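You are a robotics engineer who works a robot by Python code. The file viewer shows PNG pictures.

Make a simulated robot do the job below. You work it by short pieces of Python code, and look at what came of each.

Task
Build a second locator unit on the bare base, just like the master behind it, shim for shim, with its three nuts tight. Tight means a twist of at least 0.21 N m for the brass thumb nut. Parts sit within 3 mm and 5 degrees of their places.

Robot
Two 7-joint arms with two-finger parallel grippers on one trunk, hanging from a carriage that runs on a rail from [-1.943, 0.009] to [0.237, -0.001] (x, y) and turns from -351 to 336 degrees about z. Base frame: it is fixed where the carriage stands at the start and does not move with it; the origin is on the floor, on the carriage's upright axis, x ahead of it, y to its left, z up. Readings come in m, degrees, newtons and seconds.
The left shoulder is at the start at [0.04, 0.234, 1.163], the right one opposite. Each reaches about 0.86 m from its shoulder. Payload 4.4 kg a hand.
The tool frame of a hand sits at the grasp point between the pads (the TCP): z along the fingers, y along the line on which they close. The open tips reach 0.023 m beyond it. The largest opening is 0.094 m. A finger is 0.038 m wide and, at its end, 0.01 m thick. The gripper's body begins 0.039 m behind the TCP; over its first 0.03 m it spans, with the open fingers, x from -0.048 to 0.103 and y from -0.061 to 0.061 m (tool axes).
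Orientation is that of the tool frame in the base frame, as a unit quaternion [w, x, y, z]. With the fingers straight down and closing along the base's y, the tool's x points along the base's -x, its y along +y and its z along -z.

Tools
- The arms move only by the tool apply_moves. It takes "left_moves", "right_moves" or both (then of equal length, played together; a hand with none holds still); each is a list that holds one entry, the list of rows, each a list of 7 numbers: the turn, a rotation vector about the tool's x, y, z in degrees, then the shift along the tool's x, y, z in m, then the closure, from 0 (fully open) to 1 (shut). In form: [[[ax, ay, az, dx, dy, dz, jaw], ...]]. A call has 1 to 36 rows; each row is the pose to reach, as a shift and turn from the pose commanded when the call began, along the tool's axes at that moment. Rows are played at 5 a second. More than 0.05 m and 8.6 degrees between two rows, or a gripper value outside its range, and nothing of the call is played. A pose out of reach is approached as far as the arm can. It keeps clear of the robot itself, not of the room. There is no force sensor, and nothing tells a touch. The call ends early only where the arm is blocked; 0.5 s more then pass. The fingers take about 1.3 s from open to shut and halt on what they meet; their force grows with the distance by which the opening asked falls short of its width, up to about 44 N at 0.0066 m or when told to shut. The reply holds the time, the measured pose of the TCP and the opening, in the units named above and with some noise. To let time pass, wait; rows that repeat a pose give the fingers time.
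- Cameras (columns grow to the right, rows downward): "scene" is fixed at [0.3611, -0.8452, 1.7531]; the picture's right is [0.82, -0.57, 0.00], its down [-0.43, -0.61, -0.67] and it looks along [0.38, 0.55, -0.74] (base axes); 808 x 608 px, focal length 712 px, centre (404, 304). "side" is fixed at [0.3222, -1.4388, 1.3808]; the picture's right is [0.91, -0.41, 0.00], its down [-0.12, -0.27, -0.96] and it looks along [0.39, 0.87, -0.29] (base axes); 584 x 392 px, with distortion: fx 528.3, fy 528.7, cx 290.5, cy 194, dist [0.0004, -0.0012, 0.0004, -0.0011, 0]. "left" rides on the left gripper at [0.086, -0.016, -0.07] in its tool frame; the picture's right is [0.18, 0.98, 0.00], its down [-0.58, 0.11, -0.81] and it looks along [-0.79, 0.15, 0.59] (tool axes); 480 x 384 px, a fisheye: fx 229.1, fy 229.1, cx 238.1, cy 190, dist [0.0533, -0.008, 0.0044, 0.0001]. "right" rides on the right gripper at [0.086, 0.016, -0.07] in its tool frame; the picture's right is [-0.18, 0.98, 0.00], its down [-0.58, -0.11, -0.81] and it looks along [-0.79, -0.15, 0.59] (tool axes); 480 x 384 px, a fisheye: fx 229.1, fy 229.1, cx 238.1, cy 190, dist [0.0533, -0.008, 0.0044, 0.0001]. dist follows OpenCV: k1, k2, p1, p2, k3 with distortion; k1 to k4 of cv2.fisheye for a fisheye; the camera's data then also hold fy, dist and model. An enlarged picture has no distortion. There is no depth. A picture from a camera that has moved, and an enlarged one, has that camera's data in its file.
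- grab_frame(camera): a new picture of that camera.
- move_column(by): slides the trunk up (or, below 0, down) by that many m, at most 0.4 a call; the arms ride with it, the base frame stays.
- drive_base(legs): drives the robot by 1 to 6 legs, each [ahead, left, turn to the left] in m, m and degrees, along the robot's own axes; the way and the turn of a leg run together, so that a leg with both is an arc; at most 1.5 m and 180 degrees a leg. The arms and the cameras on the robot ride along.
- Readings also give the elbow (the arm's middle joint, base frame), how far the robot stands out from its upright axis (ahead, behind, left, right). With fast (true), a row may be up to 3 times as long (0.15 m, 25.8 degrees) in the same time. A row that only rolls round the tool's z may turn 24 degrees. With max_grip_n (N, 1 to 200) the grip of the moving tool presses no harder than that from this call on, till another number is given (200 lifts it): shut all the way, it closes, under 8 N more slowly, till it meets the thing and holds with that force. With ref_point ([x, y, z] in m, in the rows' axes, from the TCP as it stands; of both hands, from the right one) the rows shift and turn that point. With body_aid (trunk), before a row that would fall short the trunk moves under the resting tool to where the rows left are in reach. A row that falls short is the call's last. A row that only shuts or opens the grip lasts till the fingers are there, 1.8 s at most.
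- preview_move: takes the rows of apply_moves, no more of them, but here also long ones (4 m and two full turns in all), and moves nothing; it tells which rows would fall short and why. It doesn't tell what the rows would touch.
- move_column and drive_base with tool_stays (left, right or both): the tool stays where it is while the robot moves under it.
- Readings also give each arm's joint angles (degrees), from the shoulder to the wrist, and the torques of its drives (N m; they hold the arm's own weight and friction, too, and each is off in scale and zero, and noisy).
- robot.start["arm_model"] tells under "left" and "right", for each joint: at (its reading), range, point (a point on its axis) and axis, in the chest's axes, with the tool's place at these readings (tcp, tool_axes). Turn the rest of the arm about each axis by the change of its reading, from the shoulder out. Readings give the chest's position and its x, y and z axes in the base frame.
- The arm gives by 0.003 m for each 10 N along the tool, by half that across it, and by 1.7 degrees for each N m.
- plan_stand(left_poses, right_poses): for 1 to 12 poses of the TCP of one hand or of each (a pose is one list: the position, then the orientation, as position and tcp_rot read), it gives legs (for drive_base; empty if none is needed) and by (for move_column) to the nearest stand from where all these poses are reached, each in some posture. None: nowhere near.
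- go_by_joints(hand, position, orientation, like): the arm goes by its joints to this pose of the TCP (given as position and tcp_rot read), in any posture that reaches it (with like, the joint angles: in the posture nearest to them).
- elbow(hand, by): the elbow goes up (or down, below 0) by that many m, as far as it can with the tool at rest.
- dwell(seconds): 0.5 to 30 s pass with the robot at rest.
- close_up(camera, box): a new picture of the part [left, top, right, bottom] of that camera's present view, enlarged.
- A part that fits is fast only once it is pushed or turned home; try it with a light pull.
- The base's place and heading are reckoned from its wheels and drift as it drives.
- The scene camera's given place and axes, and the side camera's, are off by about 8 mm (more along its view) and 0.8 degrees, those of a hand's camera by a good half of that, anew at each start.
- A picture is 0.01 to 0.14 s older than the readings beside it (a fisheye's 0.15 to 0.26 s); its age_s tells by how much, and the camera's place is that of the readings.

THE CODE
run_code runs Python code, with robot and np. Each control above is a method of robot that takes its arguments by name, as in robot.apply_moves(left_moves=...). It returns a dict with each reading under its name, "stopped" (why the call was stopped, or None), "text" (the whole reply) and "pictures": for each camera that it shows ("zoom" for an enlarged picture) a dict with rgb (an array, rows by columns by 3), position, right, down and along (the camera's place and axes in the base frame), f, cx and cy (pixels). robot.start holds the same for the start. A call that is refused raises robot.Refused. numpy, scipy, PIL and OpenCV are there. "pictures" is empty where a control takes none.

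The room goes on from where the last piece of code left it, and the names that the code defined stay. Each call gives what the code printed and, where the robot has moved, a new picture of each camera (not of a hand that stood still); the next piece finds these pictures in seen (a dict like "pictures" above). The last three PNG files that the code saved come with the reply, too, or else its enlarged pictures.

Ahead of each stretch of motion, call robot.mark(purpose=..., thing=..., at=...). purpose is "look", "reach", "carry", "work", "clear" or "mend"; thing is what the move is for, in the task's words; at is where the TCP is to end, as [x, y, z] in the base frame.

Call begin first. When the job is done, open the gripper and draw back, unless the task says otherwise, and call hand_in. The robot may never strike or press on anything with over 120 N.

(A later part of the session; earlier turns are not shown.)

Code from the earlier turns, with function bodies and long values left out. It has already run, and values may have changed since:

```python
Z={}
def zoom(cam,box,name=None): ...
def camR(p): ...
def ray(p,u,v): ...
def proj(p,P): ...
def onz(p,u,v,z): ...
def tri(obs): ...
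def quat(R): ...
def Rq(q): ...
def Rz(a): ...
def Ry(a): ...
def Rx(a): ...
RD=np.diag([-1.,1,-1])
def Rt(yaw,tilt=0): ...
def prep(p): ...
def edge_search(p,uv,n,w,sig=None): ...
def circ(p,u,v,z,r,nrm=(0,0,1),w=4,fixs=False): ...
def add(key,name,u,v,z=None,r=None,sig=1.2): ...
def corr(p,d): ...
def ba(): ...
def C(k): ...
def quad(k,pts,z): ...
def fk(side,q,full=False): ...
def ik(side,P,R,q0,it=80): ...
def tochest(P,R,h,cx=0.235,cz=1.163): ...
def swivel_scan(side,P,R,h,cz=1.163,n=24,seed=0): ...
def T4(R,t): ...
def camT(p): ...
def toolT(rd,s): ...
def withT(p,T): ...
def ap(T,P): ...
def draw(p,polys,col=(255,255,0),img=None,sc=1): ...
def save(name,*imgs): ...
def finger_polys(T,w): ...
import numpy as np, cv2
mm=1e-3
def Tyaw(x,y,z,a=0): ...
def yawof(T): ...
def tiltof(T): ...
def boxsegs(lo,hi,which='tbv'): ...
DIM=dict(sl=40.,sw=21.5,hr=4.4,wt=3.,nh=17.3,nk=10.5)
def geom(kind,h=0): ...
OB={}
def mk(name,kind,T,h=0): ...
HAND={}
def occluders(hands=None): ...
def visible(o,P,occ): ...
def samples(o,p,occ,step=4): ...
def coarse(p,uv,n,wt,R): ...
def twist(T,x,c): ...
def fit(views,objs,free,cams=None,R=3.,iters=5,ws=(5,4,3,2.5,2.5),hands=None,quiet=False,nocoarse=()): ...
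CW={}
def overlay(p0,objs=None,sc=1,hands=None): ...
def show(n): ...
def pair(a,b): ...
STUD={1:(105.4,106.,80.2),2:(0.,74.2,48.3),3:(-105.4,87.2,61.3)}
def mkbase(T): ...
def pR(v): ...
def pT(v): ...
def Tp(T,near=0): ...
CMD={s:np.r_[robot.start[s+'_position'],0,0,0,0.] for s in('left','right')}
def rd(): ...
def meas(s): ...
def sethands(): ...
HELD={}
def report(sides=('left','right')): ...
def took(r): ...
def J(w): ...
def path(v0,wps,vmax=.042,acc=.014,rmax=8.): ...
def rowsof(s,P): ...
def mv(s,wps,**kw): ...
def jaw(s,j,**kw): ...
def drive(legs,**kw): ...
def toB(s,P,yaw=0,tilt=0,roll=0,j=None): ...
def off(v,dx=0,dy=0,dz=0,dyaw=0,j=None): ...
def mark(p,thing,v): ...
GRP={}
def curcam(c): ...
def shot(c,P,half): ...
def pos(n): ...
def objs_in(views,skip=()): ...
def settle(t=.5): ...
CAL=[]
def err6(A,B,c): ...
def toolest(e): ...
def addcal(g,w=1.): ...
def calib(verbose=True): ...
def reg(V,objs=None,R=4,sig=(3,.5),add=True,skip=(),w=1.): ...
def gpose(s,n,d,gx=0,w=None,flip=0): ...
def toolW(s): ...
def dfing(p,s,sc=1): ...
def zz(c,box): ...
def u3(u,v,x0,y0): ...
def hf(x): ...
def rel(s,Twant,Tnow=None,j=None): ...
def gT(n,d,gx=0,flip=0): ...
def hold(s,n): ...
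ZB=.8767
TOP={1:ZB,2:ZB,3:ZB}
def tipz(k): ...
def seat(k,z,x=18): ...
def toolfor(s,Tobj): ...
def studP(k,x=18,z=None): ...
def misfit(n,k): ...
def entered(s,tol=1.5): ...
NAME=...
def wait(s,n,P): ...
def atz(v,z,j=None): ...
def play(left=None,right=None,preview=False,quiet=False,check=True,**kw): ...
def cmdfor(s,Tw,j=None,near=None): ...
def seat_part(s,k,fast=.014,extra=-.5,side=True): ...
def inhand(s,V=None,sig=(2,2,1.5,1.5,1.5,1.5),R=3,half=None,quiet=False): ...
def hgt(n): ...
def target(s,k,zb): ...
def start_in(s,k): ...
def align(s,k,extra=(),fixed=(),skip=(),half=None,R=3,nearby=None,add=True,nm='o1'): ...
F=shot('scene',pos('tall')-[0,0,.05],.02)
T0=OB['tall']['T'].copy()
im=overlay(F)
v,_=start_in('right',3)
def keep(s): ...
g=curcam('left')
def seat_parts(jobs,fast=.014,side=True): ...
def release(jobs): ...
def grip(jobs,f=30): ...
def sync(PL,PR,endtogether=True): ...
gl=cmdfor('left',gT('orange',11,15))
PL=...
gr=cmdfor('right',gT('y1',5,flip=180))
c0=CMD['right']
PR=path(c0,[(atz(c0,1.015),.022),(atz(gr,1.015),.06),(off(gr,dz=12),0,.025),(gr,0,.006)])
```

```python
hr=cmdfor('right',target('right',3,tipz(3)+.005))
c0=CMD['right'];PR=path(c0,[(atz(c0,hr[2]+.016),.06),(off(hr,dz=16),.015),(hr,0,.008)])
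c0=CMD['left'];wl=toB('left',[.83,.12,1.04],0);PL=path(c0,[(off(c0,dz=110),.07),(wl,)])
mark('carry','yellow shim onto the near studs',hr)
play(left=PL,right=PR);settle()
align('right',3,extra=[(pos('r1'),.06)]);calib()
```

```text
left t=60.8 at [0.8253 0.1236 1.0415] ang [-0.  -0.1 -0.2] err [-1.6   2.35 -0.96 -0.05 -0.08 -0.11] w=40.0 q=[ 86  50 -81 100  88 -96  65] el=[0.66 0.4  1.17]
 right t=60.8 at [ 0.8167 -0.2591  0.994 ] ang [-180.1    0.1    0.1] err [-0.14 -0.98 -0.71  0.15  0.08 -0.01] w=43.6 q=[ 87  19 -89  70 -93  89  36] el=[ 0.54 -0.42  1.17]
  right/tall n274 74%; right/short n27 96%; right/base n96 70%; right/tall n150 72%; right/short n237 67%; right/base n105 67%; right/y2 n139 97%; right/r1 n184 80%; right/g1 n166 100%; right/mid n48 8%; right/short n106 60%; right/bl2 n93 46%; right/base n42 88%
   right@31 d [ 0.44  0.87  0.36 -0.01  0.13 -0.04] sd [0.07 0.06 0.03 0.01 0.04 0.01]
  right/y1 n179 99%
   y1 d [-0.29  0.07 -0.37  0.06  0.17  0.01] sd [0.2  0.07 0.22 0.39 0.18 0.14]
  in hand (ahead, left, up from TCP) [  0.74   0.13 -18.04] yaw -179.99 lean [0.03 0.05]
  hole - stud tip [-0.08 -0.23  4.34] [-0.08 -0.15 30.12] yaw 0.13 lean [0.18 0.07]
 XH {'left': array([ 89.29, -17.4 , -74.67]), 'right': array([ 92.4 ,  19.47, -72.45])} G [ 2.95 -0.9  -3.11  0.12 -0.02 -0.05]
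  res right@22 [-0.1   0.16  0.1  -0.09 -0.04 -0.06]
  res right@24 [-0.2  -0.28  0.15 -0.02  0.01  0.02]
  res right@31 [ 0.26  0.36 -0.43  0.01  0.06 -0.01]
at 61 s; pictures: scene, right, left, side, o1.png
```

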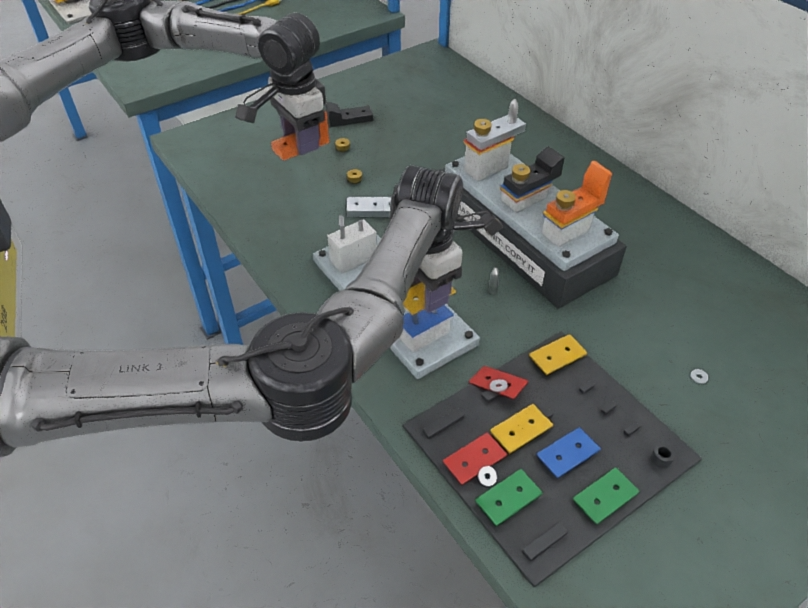

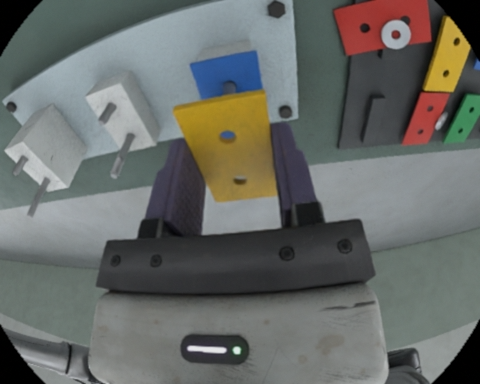

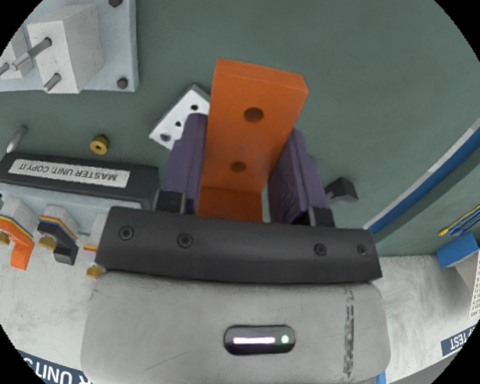

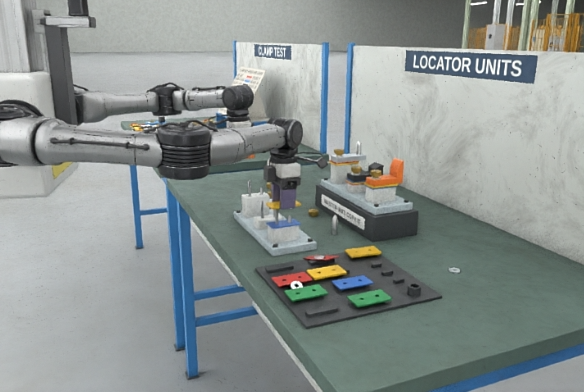

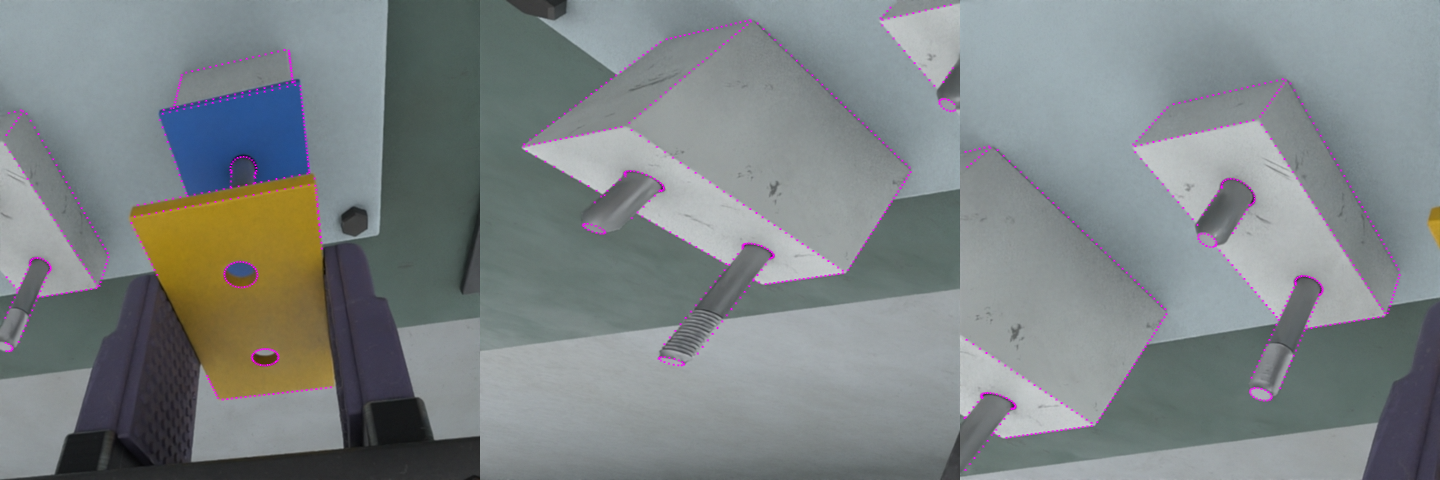

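```python
TOP[3]+=.0003;OB['bl2']['T']=seat(3,TOP[3])
seat_parts({'right':(3,.8)})
```

```text
correction [ 0.01  0.15 -4.29 -0.12 -0.19 -0.12]
 right t=62.3 at [ 0.8166 -0.2588  0.984 ] ang [-180.1    0.1    0.1] err [-0.25 -0.83  0.59  0.28  0.27  0.11] w=43.6 q=[ 86  19 -90  70 -93  88  36] el=[ 0.54 -0.42  1.16]
  in hand (ahead, left, up from TCP) [  0.67   0.15 -17.97] yaw -179.98 lean [0.05 0.05]
  slip [ 0.07  0.02 -0.07  0.    0.03 -0.01]
 right t=63.3 at [ 0.8148 -0.2581  0.9469] ang [-180.1   -0.     0.2] err [-2.05 -0.13  0.14  0.28  0.16  0.22] w=43.6 q=[ 83  19 -91  69 -95  85  36] el=[ 0.53 -0.42  1.14]
  in hand (ahead, left, up from TCP) [  0.75   0.25 -17.66] yaw -179.77 lean [-0.63 -0.11]
  slip [-0.09  0.1  -0.31 -0.16 -0.68 -0.21]
  y1 at [ 816.9  -259.39  925.9 ] yaw 0.07 lean [0.61 0.22]
at 63 s; pictures: scene, right, side, o1.png
```

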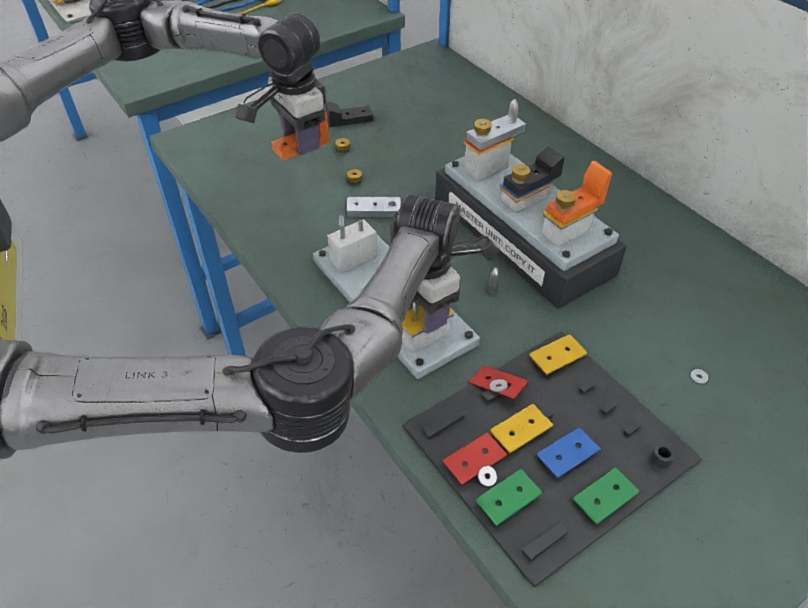

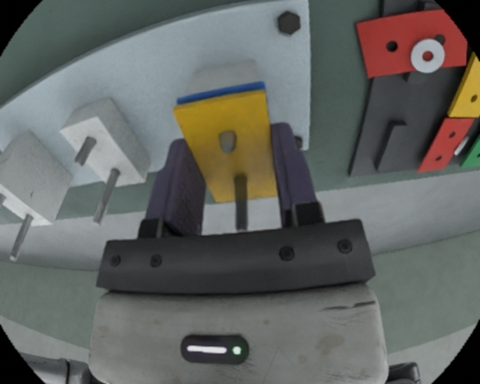

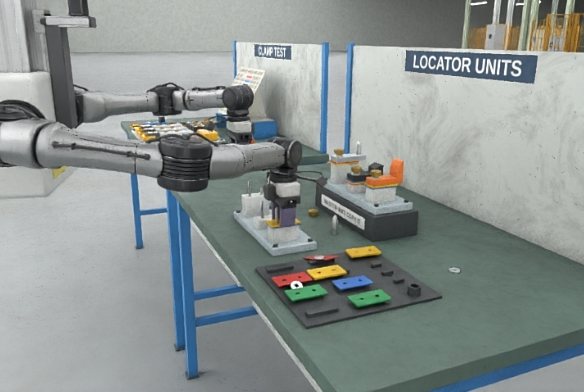

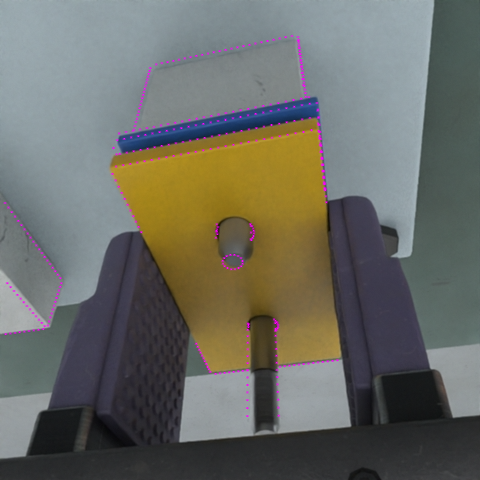

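```python
release({'right':(53,3)})
gr=cmdfor('right',gT('y2',5,gx=-6,flip=180));c0=CMD['right']
PR=path(c0,[(atz(c0,1.015),.022),(atz(gr,1.015),.06),(off(gr,dz=25),0,.025),(gr,0,.007)])
hl=cmdfor('left',target('left',3,tipz(3)+.005))
PL=wait('left',4,path(CMD['left'],[(atz(off(hl,dy=90),1.04),.04),(off(hl,dz=16),.012),(hl,0,.008)]))
mark('carry','orange locator onto the near studs',hl)
play(left=PL,right=PR)
mark('reach','yellow shim',gr);grip({'right':'y2'})
align('left',3,fixed=('side',),extra=[(pos('y3'),.06)],nm='o2');calib()
```

```text
left t=68.4 at [ 0.8262 -0.2582  0.9988] ang [-0.5 -0.2 -0. ] err [-2.24  0.5  -0.95 -0.16  0.07  0.29] w=40.0 q=[ 85 -11 -81  37  79 -92  63] el=[0.65 0.02 1.16]
 right t=68.4 at [ 0.8214 -0.4779  0.8969] ang [-180.9    0.1   -0.1] err [-2.3  -1.25 -0.14  0.06  0.1  -0.24] w=53.4 q=[ 79  27 -89  46 -94  80   4] el=[ 0.5  -0.47  1.12]
 right t=70.7 at [ 0.8233 -0.4783  0.8958] ang [-180.9    0.2   -0.1] err [-0.4  -1.65 -1.24  0.06  0.21 -0.24] w=43.4 q=[ 79  27 -89  45 -94  80   4] el=[ 0.5  -0.46  1.11]
  right/y2 n212 100%
   y2 d [ 2.06 -1.73 -0.6  -0.    0.09  0.09] sd [0.13 0.06 0.16 0.36 0.15 0.12]
  in hand (ahead, left, up from TCP) [ -8.52   0.12 -17.32] yaw -179.97 lean [ 0.12 -0.24]
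  left/tall n268 71%; left/short n35 77%; left/silver n123 87%; left/black n92 89%; left/nut1 n94 81%; left/nut2 n87 86%; left/base n135 55%; left/tall n151 71%; left/short n230 70%; left/silver n67 76%; left/base n123 55%; left/y3 n261 99%; left/mid n34 85%; left/short n130 78%; left/y1 n96 42%; left/y3 n40 90%; left/bl2 n60 35%; left/nut3 n55 78%; left/base n48 79%
   left@36 d [ 2.07  0.73 -0.22  0.04  0.03 -0.04] sd [0.04 0.05 0.04 0.01 0.02 0.01]
  left/orange n171 60%
   orange d [-0.15 -0.21  0.5  -0.09  1.27  0.62] sd [0.15 0.09 0.22 0.65 0.25 0.21]
  in hand (ahead, left, up from TCP) [-12.15   0.14 -10.91] yaw 0.65 lean [ 0.99 -0.06]
  hole - stud tip [-0.64  1.21  4.72] [-0.65  1.54 29.85] yaw 0.54 lean [ 1.22 -0.23]
  side/orange n99 13%; left/orange n171 62%
   orange d [-0.06 -0.04  0.09  0.02  0.08  0.1 ] sd [0.11 0.08 0.16 0.37 0.2  0.17]
  hole - stud tip [-0.73  1.13  4.84] [-0.74  1.54 29.92] yaw 0.64 lean [ 1.3  -0.25]
 XH {'left': array([ 89.1 , -17.29, -74.62]), 'right': array([ 92.35,  19.5 , -72.52])} G [ 2.99 -0.87 -3.2   0.13 -0.02 -0.03]
  res right@24 [-0.23 -0.29  0.19 -0.03  0.01  0.02]
  res right@31 [ 0.23  0.34 -0.39  0.    0.06 -0.01]
  res left@36 [ 1.02  0.36 -0.79  0.01  0.02 -0.04]
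at 71 s; pictures: scene, right, left, side, o1.png, o2.png
```

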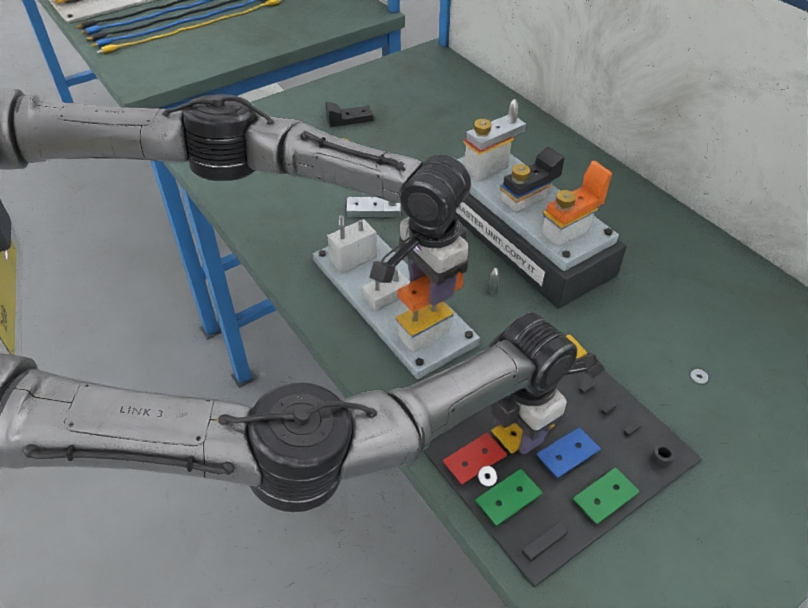

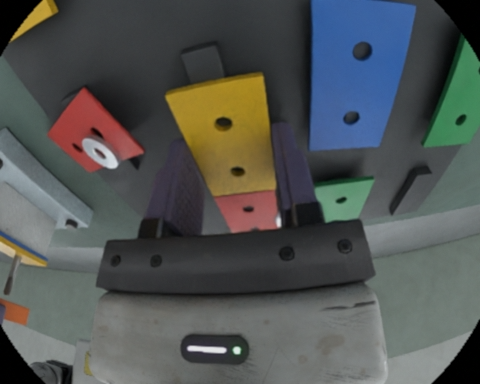

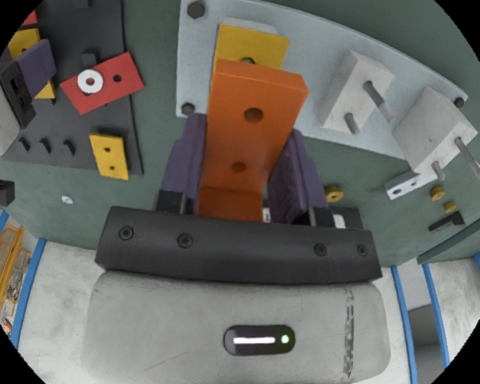

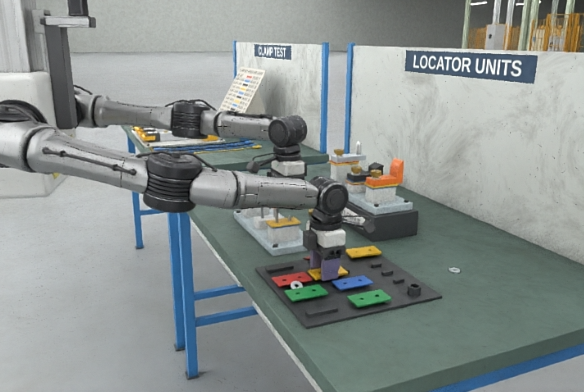

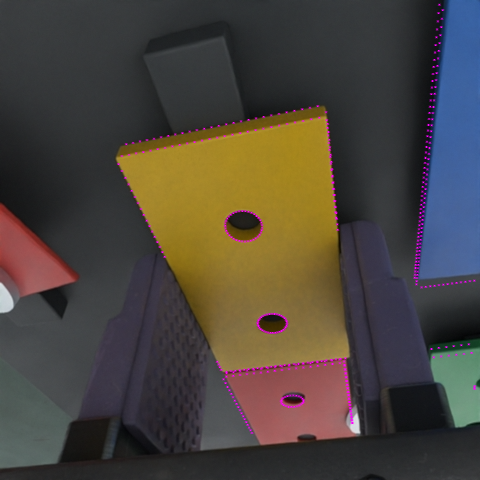

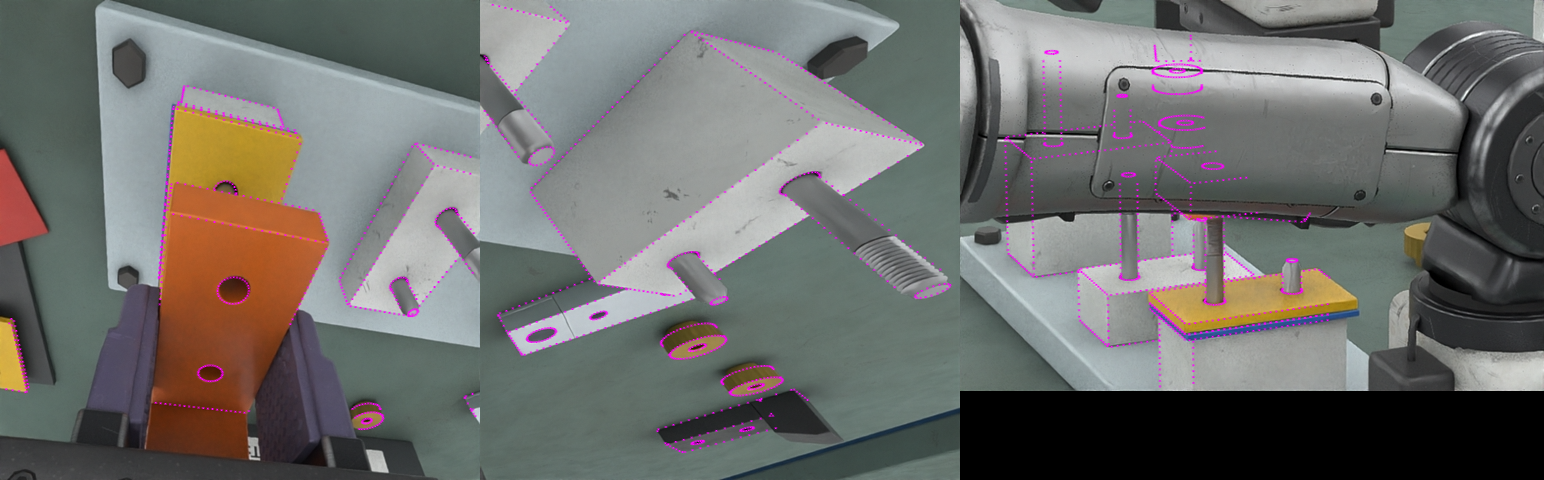

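```python
Vo=shot('left',pos('orange')+[-.012,0,0],.035);Fc=shot('scene',pos('orange')-[0,0,.025],.02);Fs=shot('side',pos('y1'),.02)
T=HELD['left'][1];Tv=T4(RD,[0,0,0])@T;HELD['left']=('orange',T4(RD,[0,0,0])@Tyaw(-.012,.0003,-.0114,0))
inhand('left',[Vo],sig=(1,.3,1,.5,2,.2),R=1);misfit('orange',3)
fit([Vo,Fc],['orange'],{'orange':(1,1,1,.5,1,.3)},R=0);misfit('orange',3)
T0=OB['y1']['T'].copy();fit([Fc,Fs],['y1'],{'y1':(.5,.5,1,1,1,.5)},R=1);show('y1');print(TOP)
save('o1',overlay(Vo),overlay(Fc));save('o2',Fs['rgb'])
```

```text
left/orange n309 90%
   orange d [ 0.29  0.15 -0.03  0.16 -0.43 -0.02] sd [0.06 0.03 0.08 0.23 0.1  0.08]
  in hand (ahead, left, up from TCP) [-11.71   0.45 -11.42] yaw -0.02 lean [-0.43 -0.17]
  hole - stud tip [0.01 1.68 3.82] [ 0.01  1.61 29.84] yaw -0.11 lean [-0.2  -0.33]
  left/orange n310 74%; scene/orange n178 59%
   orange d [-0.31 -0.04  0.37 -0.28  0.28 -0.03] sd [0.05 0.03 0.07 0.19 0.09 0.07]
  hole - stud tip [-0.37  1.57  4.27] [-0.38  1.48 30.12] yaw -0.14 lean [ 0.08 -0.04]
  scene/y1 n246 77%; side/y1 n150 91%
   y1 d [-0.18  0.56  0.16  0.07  0.15  0.07] sd [0.08 0.09 0.1  0.18 0.14 0.14]
  y1 at [ 819.03 -258.89  924.46] yaw -0.24 lean [ 0.15 -0.07]
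{1: 0.9367000000000001, 2: 0.9017000000000001, 3: 0.9243000000000001}
at 71 s; pictures: o1.png, o2.png
```

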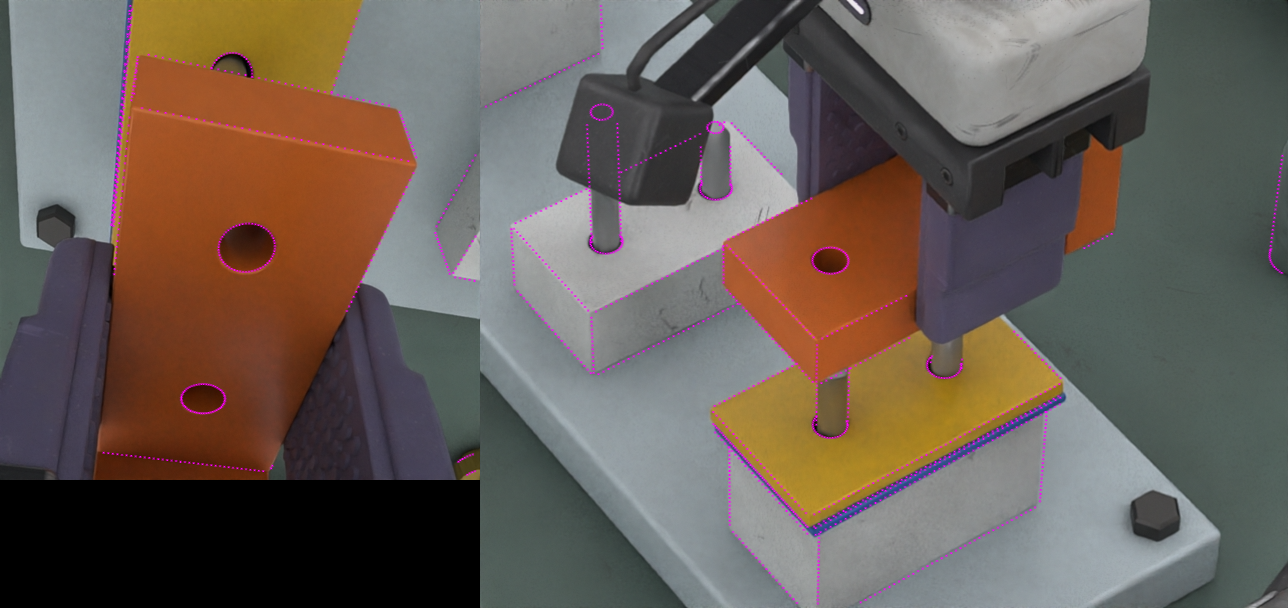

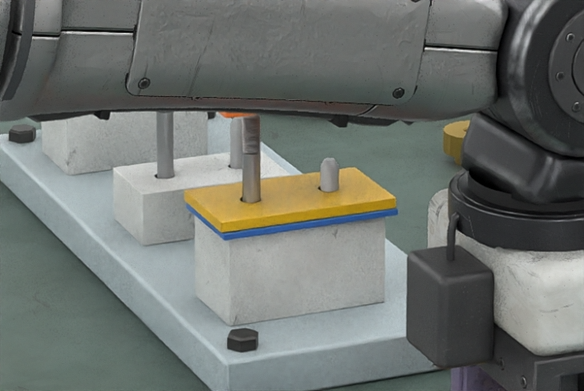

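```python
def inhand(s,V=None,sig=None,R=3,half=None,quiet=False):
    n=HELD[s][0];g=curcam(s);OB[n]['T']=toolW(s)@HELD[s][1];HAND[s]=(toolW(s),HAND[s][1]);kind=OB[n]['kind']
    small=kind in('washer','nut','pin');arm=kind in('orange','black','silver')
    V=V or [shot(s,pos(n)+toolW(s)[:3,0]*(0 if small else .01),half or (.022 if small else .036 if arm else .05))]
    if sig is None: sig=(2,2,1.5,3,3,0) if small else (2,2,1.5,1.5,1.5,.6)
    fit(V,[n],{n:sig},R=R,quiet=quiet);HELD[s]=(n,np.linalg.inv(toolW(s))@OB[n]['T']);T=T4(RD,[0,0,0])@HELD[s][1]
    print('  in hand (ahead, left, up from TCP)',(T[:3,3]*1000).round(2),'yaw %.2f'%yawof(T),'lean',tiltof(T).round(2));return V
def align(s,k,extra=(),fixed=(),skip=(),R=3,nearby=None,add=True,nm='o1'):
    n=HELD[s][0];g=curcam(s);small=OB[n]['kind'] in('washer','nut','pin')
    Vh=shot(s,studP(k,x=0 if small else 18,z=(TOP[k]-ZB)*1000),.05)
    V=[shot(s,studP(j,z=(TOP[j]-ZB)*500+STUD[j][1]*.4),.055) for j in (nearby or (1,2,3)) if j!=k]+[shot(s,P,h) for P,h in extra]
    reg(V+[Vh],R=R,skip=skip,add=add);Vi=inhand(s,R=1.5);misfit(n,k)
    F=[shot(c,pos(n)-[0,0,.015],.02) for c in fixed]
    if F:
        T0=OB[n]['T'].copy();fit(F+Vi,[n],{n:(1,1,1,.5,.5,0 if small else .5)},R=1.);misfit(n,k);OB[n]['T']=T0
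    save(nm,overlay(Vi[0]),*[overlay(p) for p in ([Vh]+V)[:2 if not F else 1]+F])
    return Vi,V,F
TOP[3]=.9245
HELD['left']=('orange',T4(RD,[0,0,0])@Tyaw(-.0119,.0004,-.0113,0))
seat_parts({'left':(3,-.3)})
```

```text
correction [ 0.2  -1.46 -3.95  0.09  0.23 -0.16]
 left t=71.8 at [ 0.8284 -0.2591  0.9874] ang [-0.5  0.  -0.1] err [-0.24  1.05 -1.4  -0.25  0.08  0.34] w=40.0 q=[ 84 -12 -81  36  79 -91  62] el=[0.65 0.02 1.15]
  in hand (ahead, left, up from TCP) [-11.73   0.46 -11.39] yaw -0.03 lean [-0.41 -0.07]
  slip [-0.17  0.06  0.09 -0.07 -0.41  0.03]
 left t=73.0 at [ 0.8294 -0.2598  0.9538] ang [-0.3  0.  -0.2] err [ 0.76  0.35 -2.14 -0.13  0.08  0.22] w=40.0 q=[ 81 -12 -82  34  77 -88  61] el=[0.65 0.01 1.13]
  in hand (ahead, left, up from TCP) [-12.61   0.09 -10.33] yaw 0.52 lean [ 0.7  -0.23]
  slip [ 0.88 -0.37 -1.06 -0.16  1.11 -0.56]
  orange at [ 819.7  -260.65  940.03] yaw 0.15 lean [ 0.68 -0.13]
at 73 s; pictures: scene, left, side, o1.png
```

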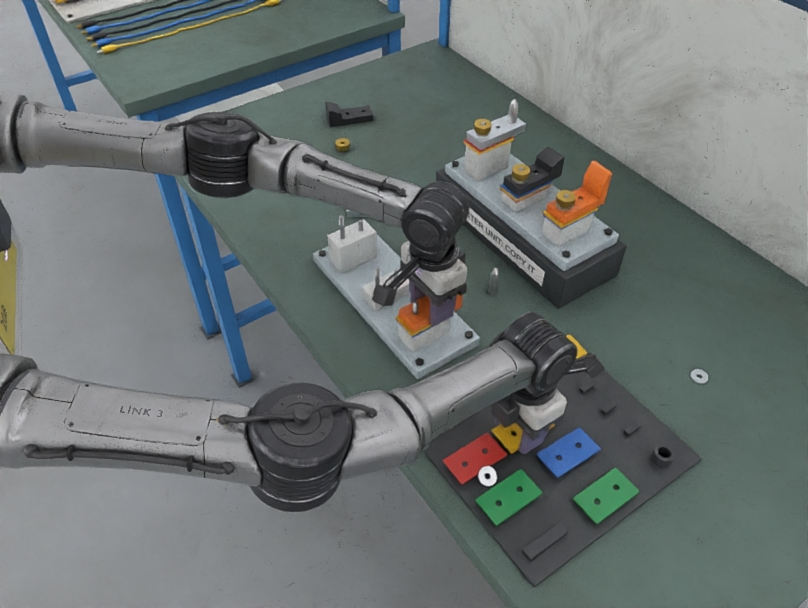

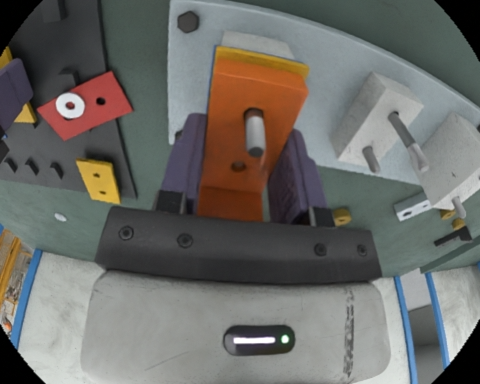

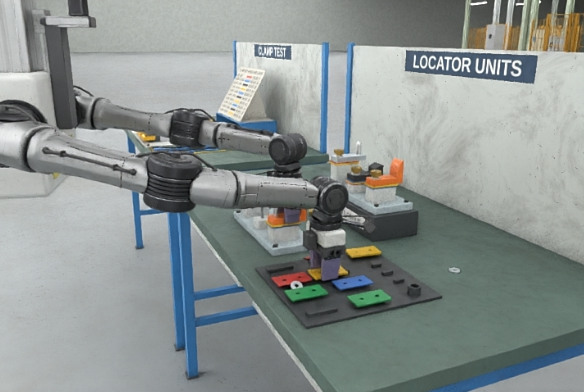

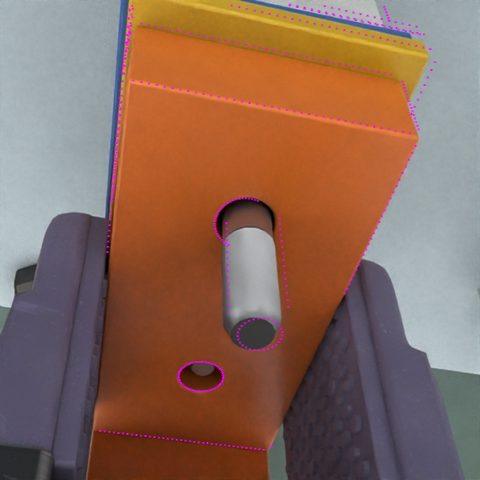

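```python
release({'left':(56,3)})
gl=cmdfor('left',gT('silver',11,12));c0=CMD['left']
PL=path(c0,[(atz(c0,1.045),.025),(atz(gl,1.045),.07),(off(gl,dz=20),0,.025),(gl,0,.008)])
mark('reach','pin holder',gl);play(left=PL);grip({'left':'silver'})
hr=cmdfor('right',target('right',1,tipz(1)+.005))
c0=CMD['right'];PR=path(c0,[(atz(c0,1.03),.07),(atz(hr,1.03),.012),(hr,0,.008)])
c0=CMD['left'];wl=toB('left',[.84,.2,1.04],0);PL=path(c0,[(off(c0,dz=90),.07),(wl,)])
mark('carry','yellow shim onto the far studs',hr)
play(left=PL,right=PR);settle()
align('right',1,nm='o2');calib()
```

```text
left t=78.5 at [0.9305 0.0651 0.8884] ang [-35.4  -0.2   0.2] err [ 1.27  0.55  1.38 -0.23 -0.24  0.3 ] w=55.7 q=[ 74  30 -82  63  78 -84  13] el=[0.69 0.28 1.09]
 left t=81.0 at [0.9308 0.0657 0.8875] ang [-35.4  -0.1   0.1] err [ 1.57  1.15  0.48 -0.23 -0.2   0.19] w=39.9 q=[ 74  30 -82  63  78 -84  12] el=[0.69 0.28 1.09]
  left/silver n333 85%
   silver d [ 2.04  1.45 -0.33 -0.13 -0.21 -0.24] sd [0.06 0.03 0.08 0.18 0.16 0.05]
  in hand (ahead, left, up from TCP) [-11.75   0.43 -12.85] yaw -0.01 lean [-0.45  0.18]
 left t=84.9 at [0.8361 0.2001 1.0433] ang [-0.1  0.1  0. ] err [-0.76 -1.11  0.91 -0.15  0.13  0.13] w=39.9 q=[ 83  59 -76  99  87 -98  55] el=[0.63 0.45 1.16]
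 right t=84.9 at [ 0.807  -0.0479  1.0126] ang [-180.5    0.2    0.1] err [-1.84 -0.54 -0.23 -0.15  0.21 -0.01] w=43.4 q=[ 88  -4 -88  64 -92  91  52] el=[ 0.58 -0.28  1.17]
  right/mid n69 50%; right/short n201 45%; right/orange n61 85%; right/y1 n60 71%; right/bl2 n57 50%; right/base n78 85%; right/mid n61 40%; right/short n121 57%; right/orange n135 75%; right/y1 n58 60%; right/bl2 n52 94%; right/base n86 84%; right/tall n223 66%
   right@43 d [ 1.34  0.85  0.91  0.1  -0.12 -0.23] sd [0.12 0.08 0.15 0.04 0.07 0.02]
  right/y2 n228 92%
   y2 d [-0.09 -0.02 -0.07 -0.12  0.06  0.07] sd [0.12 0.06 0.15 0.33 0.14 0.12]
  in hand (ahead, left, up from TCP) [ -8.43   0.14 -17.38] yaw -179.90 lean [ 0.07 -0.36]
  hole - stud tip [-0.62  0.15  5.79] [-0.62 -0.04 31.58] yaw -0.30 lean [0.03 0.24]
 XH {'left': array([ 89.12, -17.33, -74.63]), 'right': array([ 92.37,  19.49, -72.51])} G [ 3.03 -0.81 -3.22  0.13 -0.02 -0.04]
  res right@31 [ 0.19  0.25 -0.36 -0.01  0.06  0.01]
  res left@36 [ 1.03  0.34 -0.78  0.01  0.02 -0.04]
  res right@43 [ 0.15  0.42 -0.22  0.06 -0.03 -0.21]
at 85 s; pictures: scene, right, left, side, o1.png, o2.png
```

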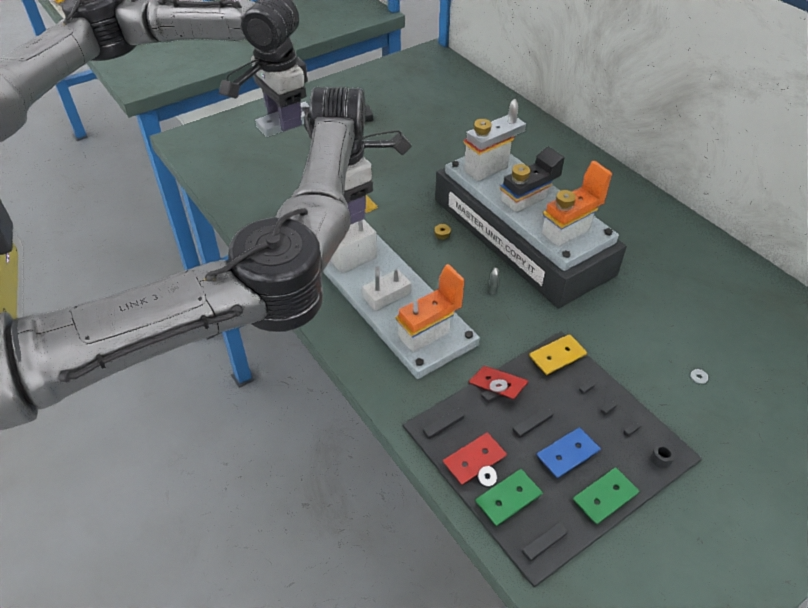

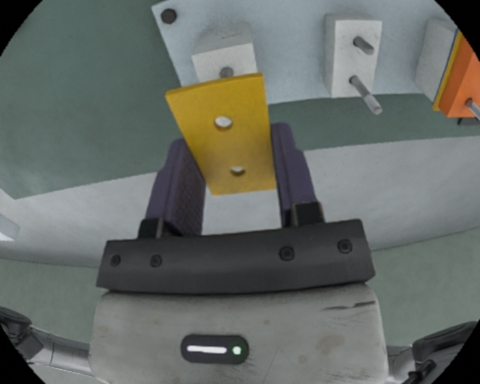

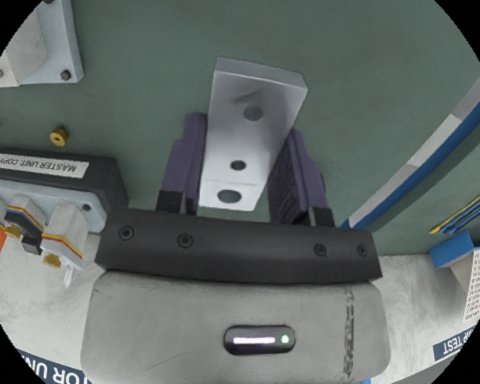

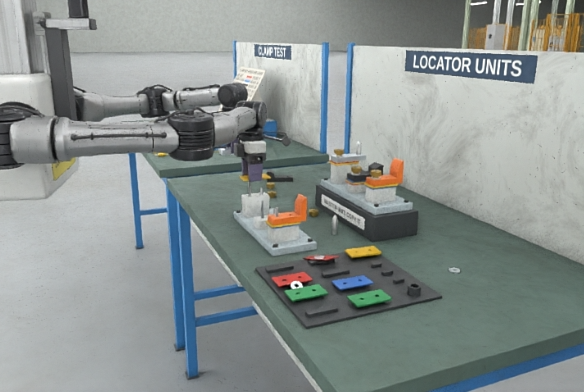

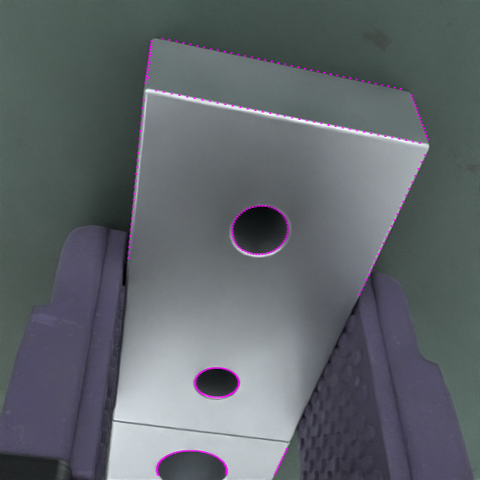

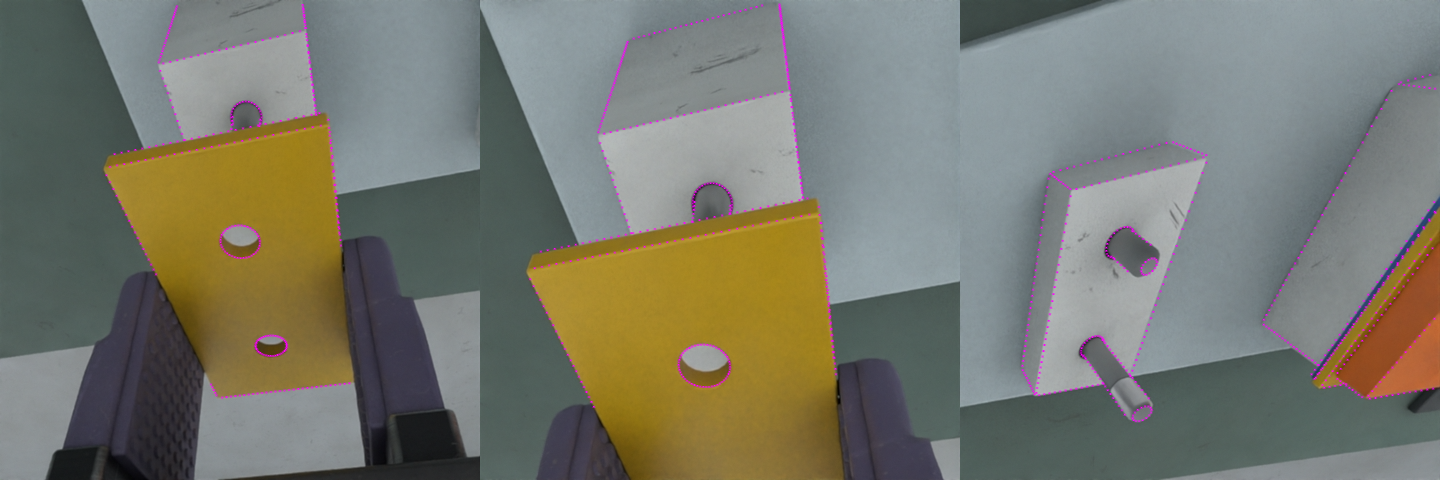

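```python
seat_parts({'right':(1,.3)})
def Tplane(P,nrm,yaw=0):
    z=np.array(nrm,float);z/=np.linalg.norm(z);x=Rz(yaw)[:,0];x=x-z*(x@z);x/=np.linalg.norm(x);return T4(np.c_[x,np.cross(z,x),z],P)
mk('r2','shim',Tplane([.8598,-.3943,.8709],[0,np.sin(.272),np.cos(.272)],-71),1.6)
mk('wA','washer',Tplane([.8518,-.4034,.8778],[0,np.sin(.272),np.cos(.272)]))
mk('wB','washer',Tplane([.7451,-.5079,.8702],[0,-np.sin(.7),np.cos(.7)]))
mk('wC','washer',Tyaw(1.1277,-.5583,.8598))
WA=[shot('scene',pos('wA'),.01),shot('side',pos('wA'),.01)];WB=[shot('scene',pos('wB'),.01),shot('side',pos('wB'),.01)]
fit(WA+[Z['rr2']],['r2','wA'],{'r2':(2,2,2,3,3,3),'wA':(2,2,2,4,4,0)},R=1.5);show('r2');show('wA')
fit(WB+[Z['rr2']],['wB'],{'wB':(2,2,2,10,10,5)},R=1.5,iters=7,ws=(8,6,5,4,3,2.5));show('wB')
def crop(p,P,r=110,sc=2,ov=True):
    u=proj(withT(p,CW[p['grp']]),P);im=overlay(p,sc=sc) if ov else cv2.resize(p['rgb'],None,fx=sc,fy=sc,interpolation=cv2.INTER_CUBIC)
    a,b=int(u[0]*sc),int(u[1]*sc);R=r*sc;return im[max(b-R,0):b+R,max(a-R,0):a+R]
save('o2',crop(WA[0],pos('wA'),170),crop(WA[1],pos('wA'),110,3));save('o3',crop(WB[0],pos('wB'),90,3),crop(WB[1],pos('wB'),70,4))
```

```text
correction [ 0.61 -0.05 -5.81  0.29 -0.1   0.11]
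 right t=86.7 at [ 0.8098 -0.0493  0.9991] ang [-180.    -0.     0.2] err [ 0.35 -1.89 -0.93  0.02  0.08 -0.01] w=43.4 q=[ 87  -4 -89  63 -93  90  52] el=[ 0.58 -0.28  1.16]
  in hand (ahead, left, up from TCP) [ -8.46   0.13 -17.47] yaw -179.82 lean [ 0.13 -0.35]
  slip [ 0.03 -0.01  0.09  0.01  0.06 -0.08]
 right t=87.8 at [ 0.8092 -0.0475  0.9618] ang [-180.1   -0.1    0.3] err [-0.25 -0.09  0.63 -0.09 -0.04  0.1 ] w=43.4 q=[ 84  -4 -90  63 -95  87  51] el=[ 0.58 -0.28  1.14]
  in hand (ahead, left, up from TCP) [ -9.01   0.15 -16.62] yaw -179.77 lean [ 0.7  -0.23]
  slip [ 0.55  0.02 -0.85  0.13  0.56 -0.06]
  y2 at [821.33 -48.69 942.22] yaw 0.08 lean [-0.83  0.44]
  scene/r2 n302 80%; scene/wA n181 88%; side/r2 n182 83%; side/wA n147 82%; right/r2 n132 75%; right/wA n104 80%
   r2 d [-0.26 -0.03  0.64 -0.93 -0.36 -1.68] sd [0.06 0.06 0.07 0.08 0.11 0.12]
   wA d [ 0.22  0.2  -0.26 -0.87 -0.11  0.  ] sd [0.06 0.05 0.07 0.22 0.24 0.  ]
  r2 at [ 859.54 -394.33  871.54] yaw -71.33 lean [ 0.12 16.51]
  wA at [ 852.02 -403.2   877.54] yaw 0.00 lean [-0.11 16.46]
  scene/wB n187 87%; side/wB n105 92%; right/wB n114 88%
   wB d [ -0.15  -0.08   0.33 -12.07  -2.79   3.08] sd [0.05 0.04 0.07 0.44 0.98 1.82]
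  wB at [ 744.95 -507.98  870.53] yaw 3.35 lean [ -0.59 -28.05]
at 88 s; pictures: scene, right, side, o1.png, o2.png, o3.png
```

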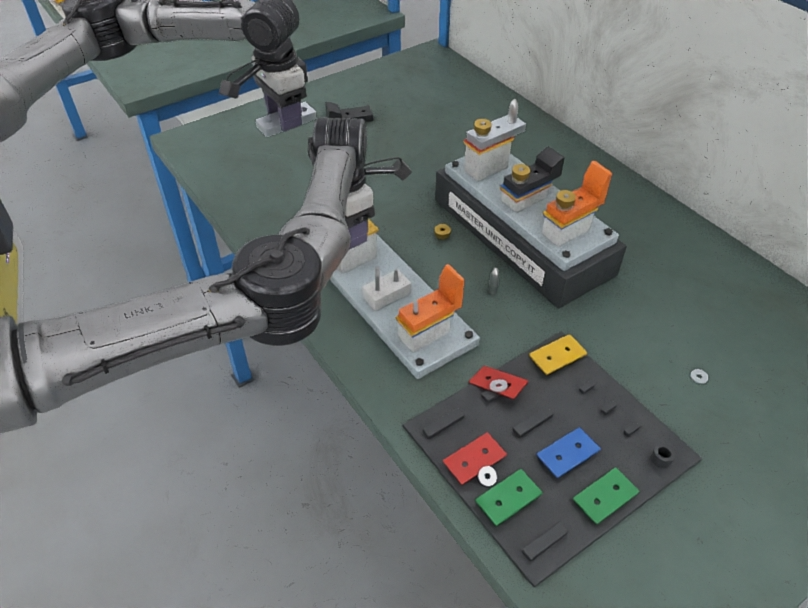

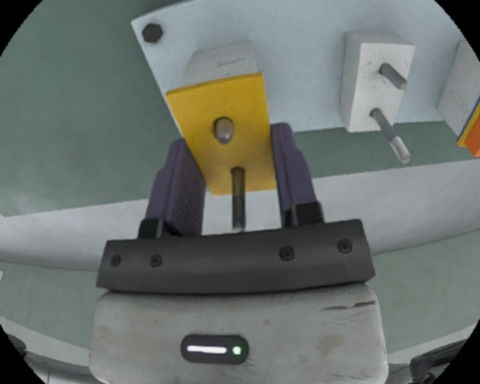

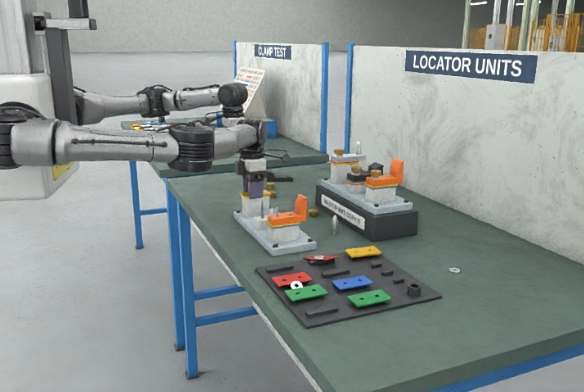

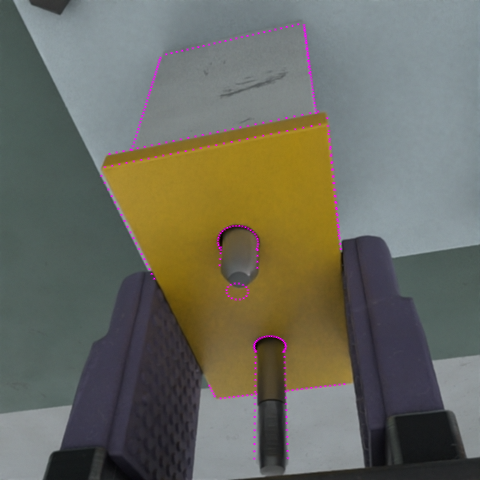

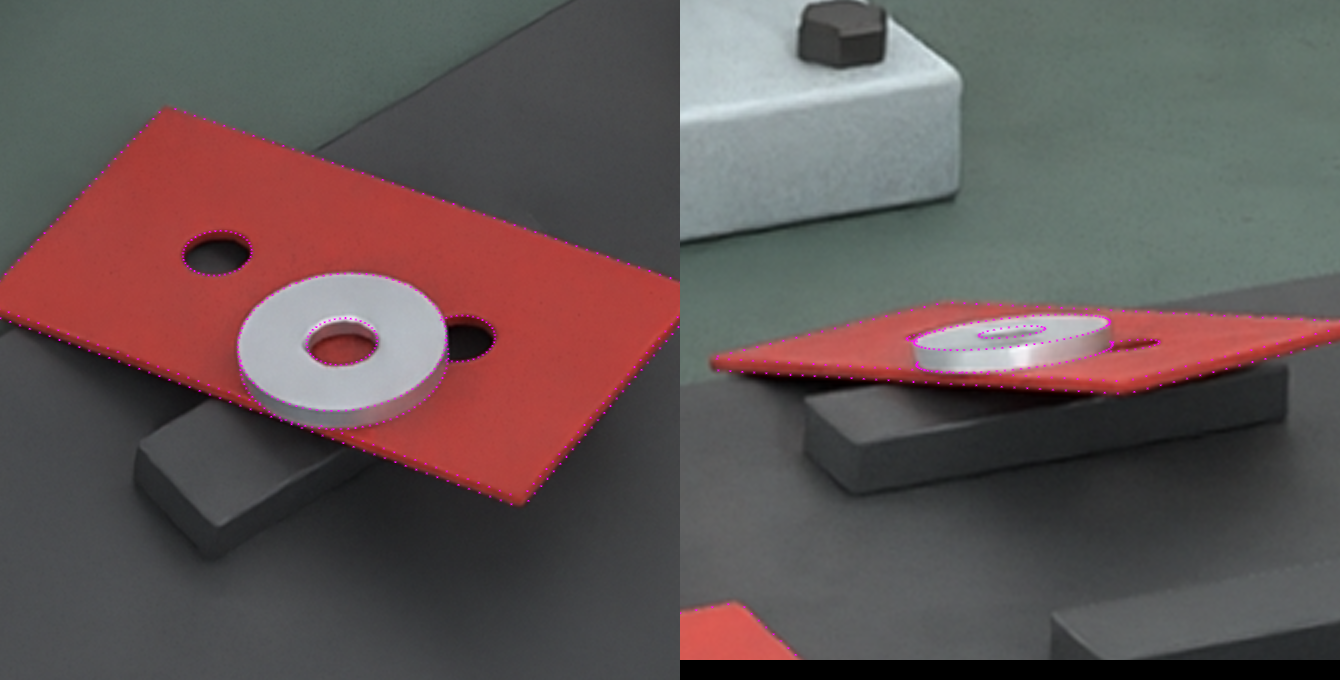

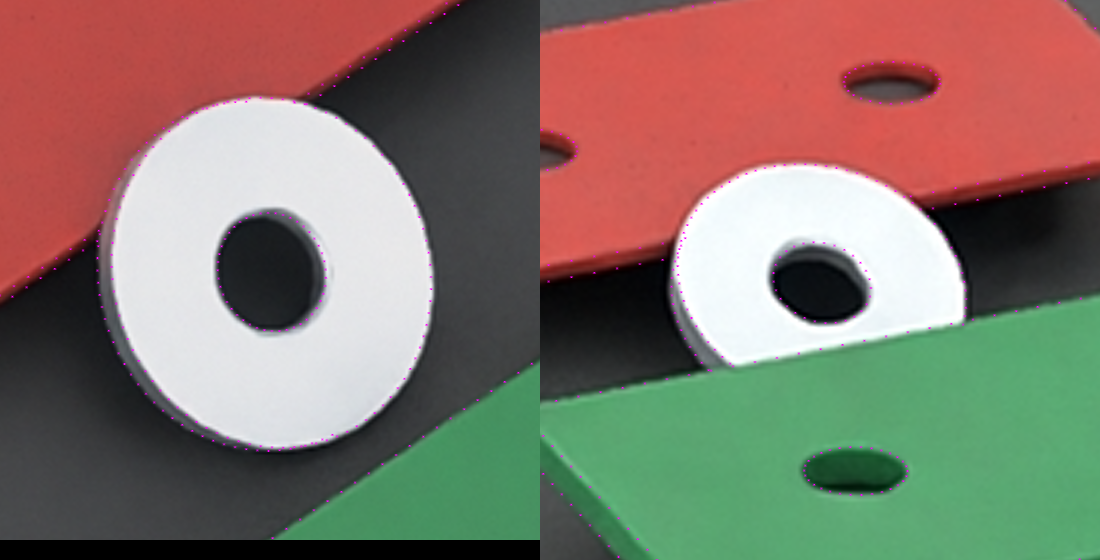

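```python
DIM['wt']=3.1
for n in('wA','wB','wC'): mk(n,'washer',OB[n]['T'])
release({'right':(54,1)})
def gplane(n,yaw,up,gx=0,dtilt=0):
    """tool pose square to part n; tips `up` mm above its top face; TCP gx mm along the hand's heading"""
    F=Tplane(pos(n),OB[n]['T'][:3,2],yaw);return F@T4(Ry(-dtilt),[0,0,0])@T4(RD,[gx*mm,0,(23+up)*mm])
hv=cmdfor('right',gplane('wA',-270,8),J(37),near=-270);print(hv)
h2=cmdfor('right',gplane('wA',-270,50),J(37),near=-270)
c0=CMD['right'];PR=path(c0,[(atz(c0,1.04),.025),(np.r_[.84,-.36,1.04,-250,-6,0,J(40)],.06),(h2,.02),(hv,0,.012)])
mark('reach','washer',hv);play(right=PR);settle()
V=[shot('right',pos('wA'),.04),shot('right',pos('y3'),.06),shot('right',pos('r1'),.06),shot('right',studP(3),.06)]
reg(V,R=3)
def tipgap(s,n):
    T=np.linalg.inv(toolW(s))@OB[n]['T'];T=T4(RD,[0,0,0])@T
    print('  %s from the tips (ahead,left,up)'%n,((T[:3,3]+[0,0,.023])*1000).round(2),'lean',tiltof(T).round(2));return T
tipgap('right','wA');tipgap('right','r2')
fit(V[:1],['wA','r2'],{'wA':(1,1,1,1,1,0),'r2':(1,1,1,1,1,1)},R=0);tipgap('right','wA');calib()
save('o1',*[overlay(p) for p in V[:3]])
```

```text
[   0.8491   -0.3935    0.911  -269.9857  -16.5875   -0.0946    0.6064]
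 right t=93.4 at [ 0.8497 -0.3946  0.9088] ang [-269.8  -16.7    0. ] err [ 0.58 -1.06 -2.22  0.15 -0.15  0.12] w=37.6 q=[  82   18  -95   52 -107   85  110] el=[ 0.54 -0.42  1.13]
  right/r2 n278 82%; right/wA n196 71%; right/y3 n224 100%; right/r1 n208 97%; right/r2 n34 94%; right/wA n46 84%; right/wB n153 80%
   right@48 d [-0.39  0.49  0.98 -0.11  0.    0.09] sd [0.03 0.04 0.04 0.04 0.03 0.01]
  wA from the tips (ahead,left,up) [ 0.41 -0.04 -6.61] lean [-0.26  0.05]
  r2 from the tips (ahead,left,up) [10.6  -7.6  -9.81] lean [-0.21 -0.18]
  right/wA n196 71%; right/r2 n278 86%
   wA d [ 0.03  0.07 -0.03  0.02  0.25  0.  ] sd [0.05 0.13 0.29 0.3  0.34 0.  ]
   r2 d [ 0.01  0.22 -0.46  0.25  0.1   0.05] sd [0.06 0.11 0.26 0.17 0.2  0.1 ]
  wA from the tips (ahead,left,up) [ 0.48 -0.08 -6.62] lean [-0.28 -0.18]
 XH {'left': array([ 89.12, -17.34, -74.62]), 'right': array([ 92.41,  19.47, -72.53])} G [ 2.98 -0.85 -3.21  0.12 -0.01 -0.05]
  res left@36 [ 1.07  0.35 -0.8   0.01  0.02 -0.04]
  res right@43 [ 0.11  0.46 -0.2   0.07 -0.03 -0.22]
  res right@48 [-0.21 -0.12  0.17 -0.09  0.05  0.05]
at 94 s; pictures: scene, right, side, o1.png
```

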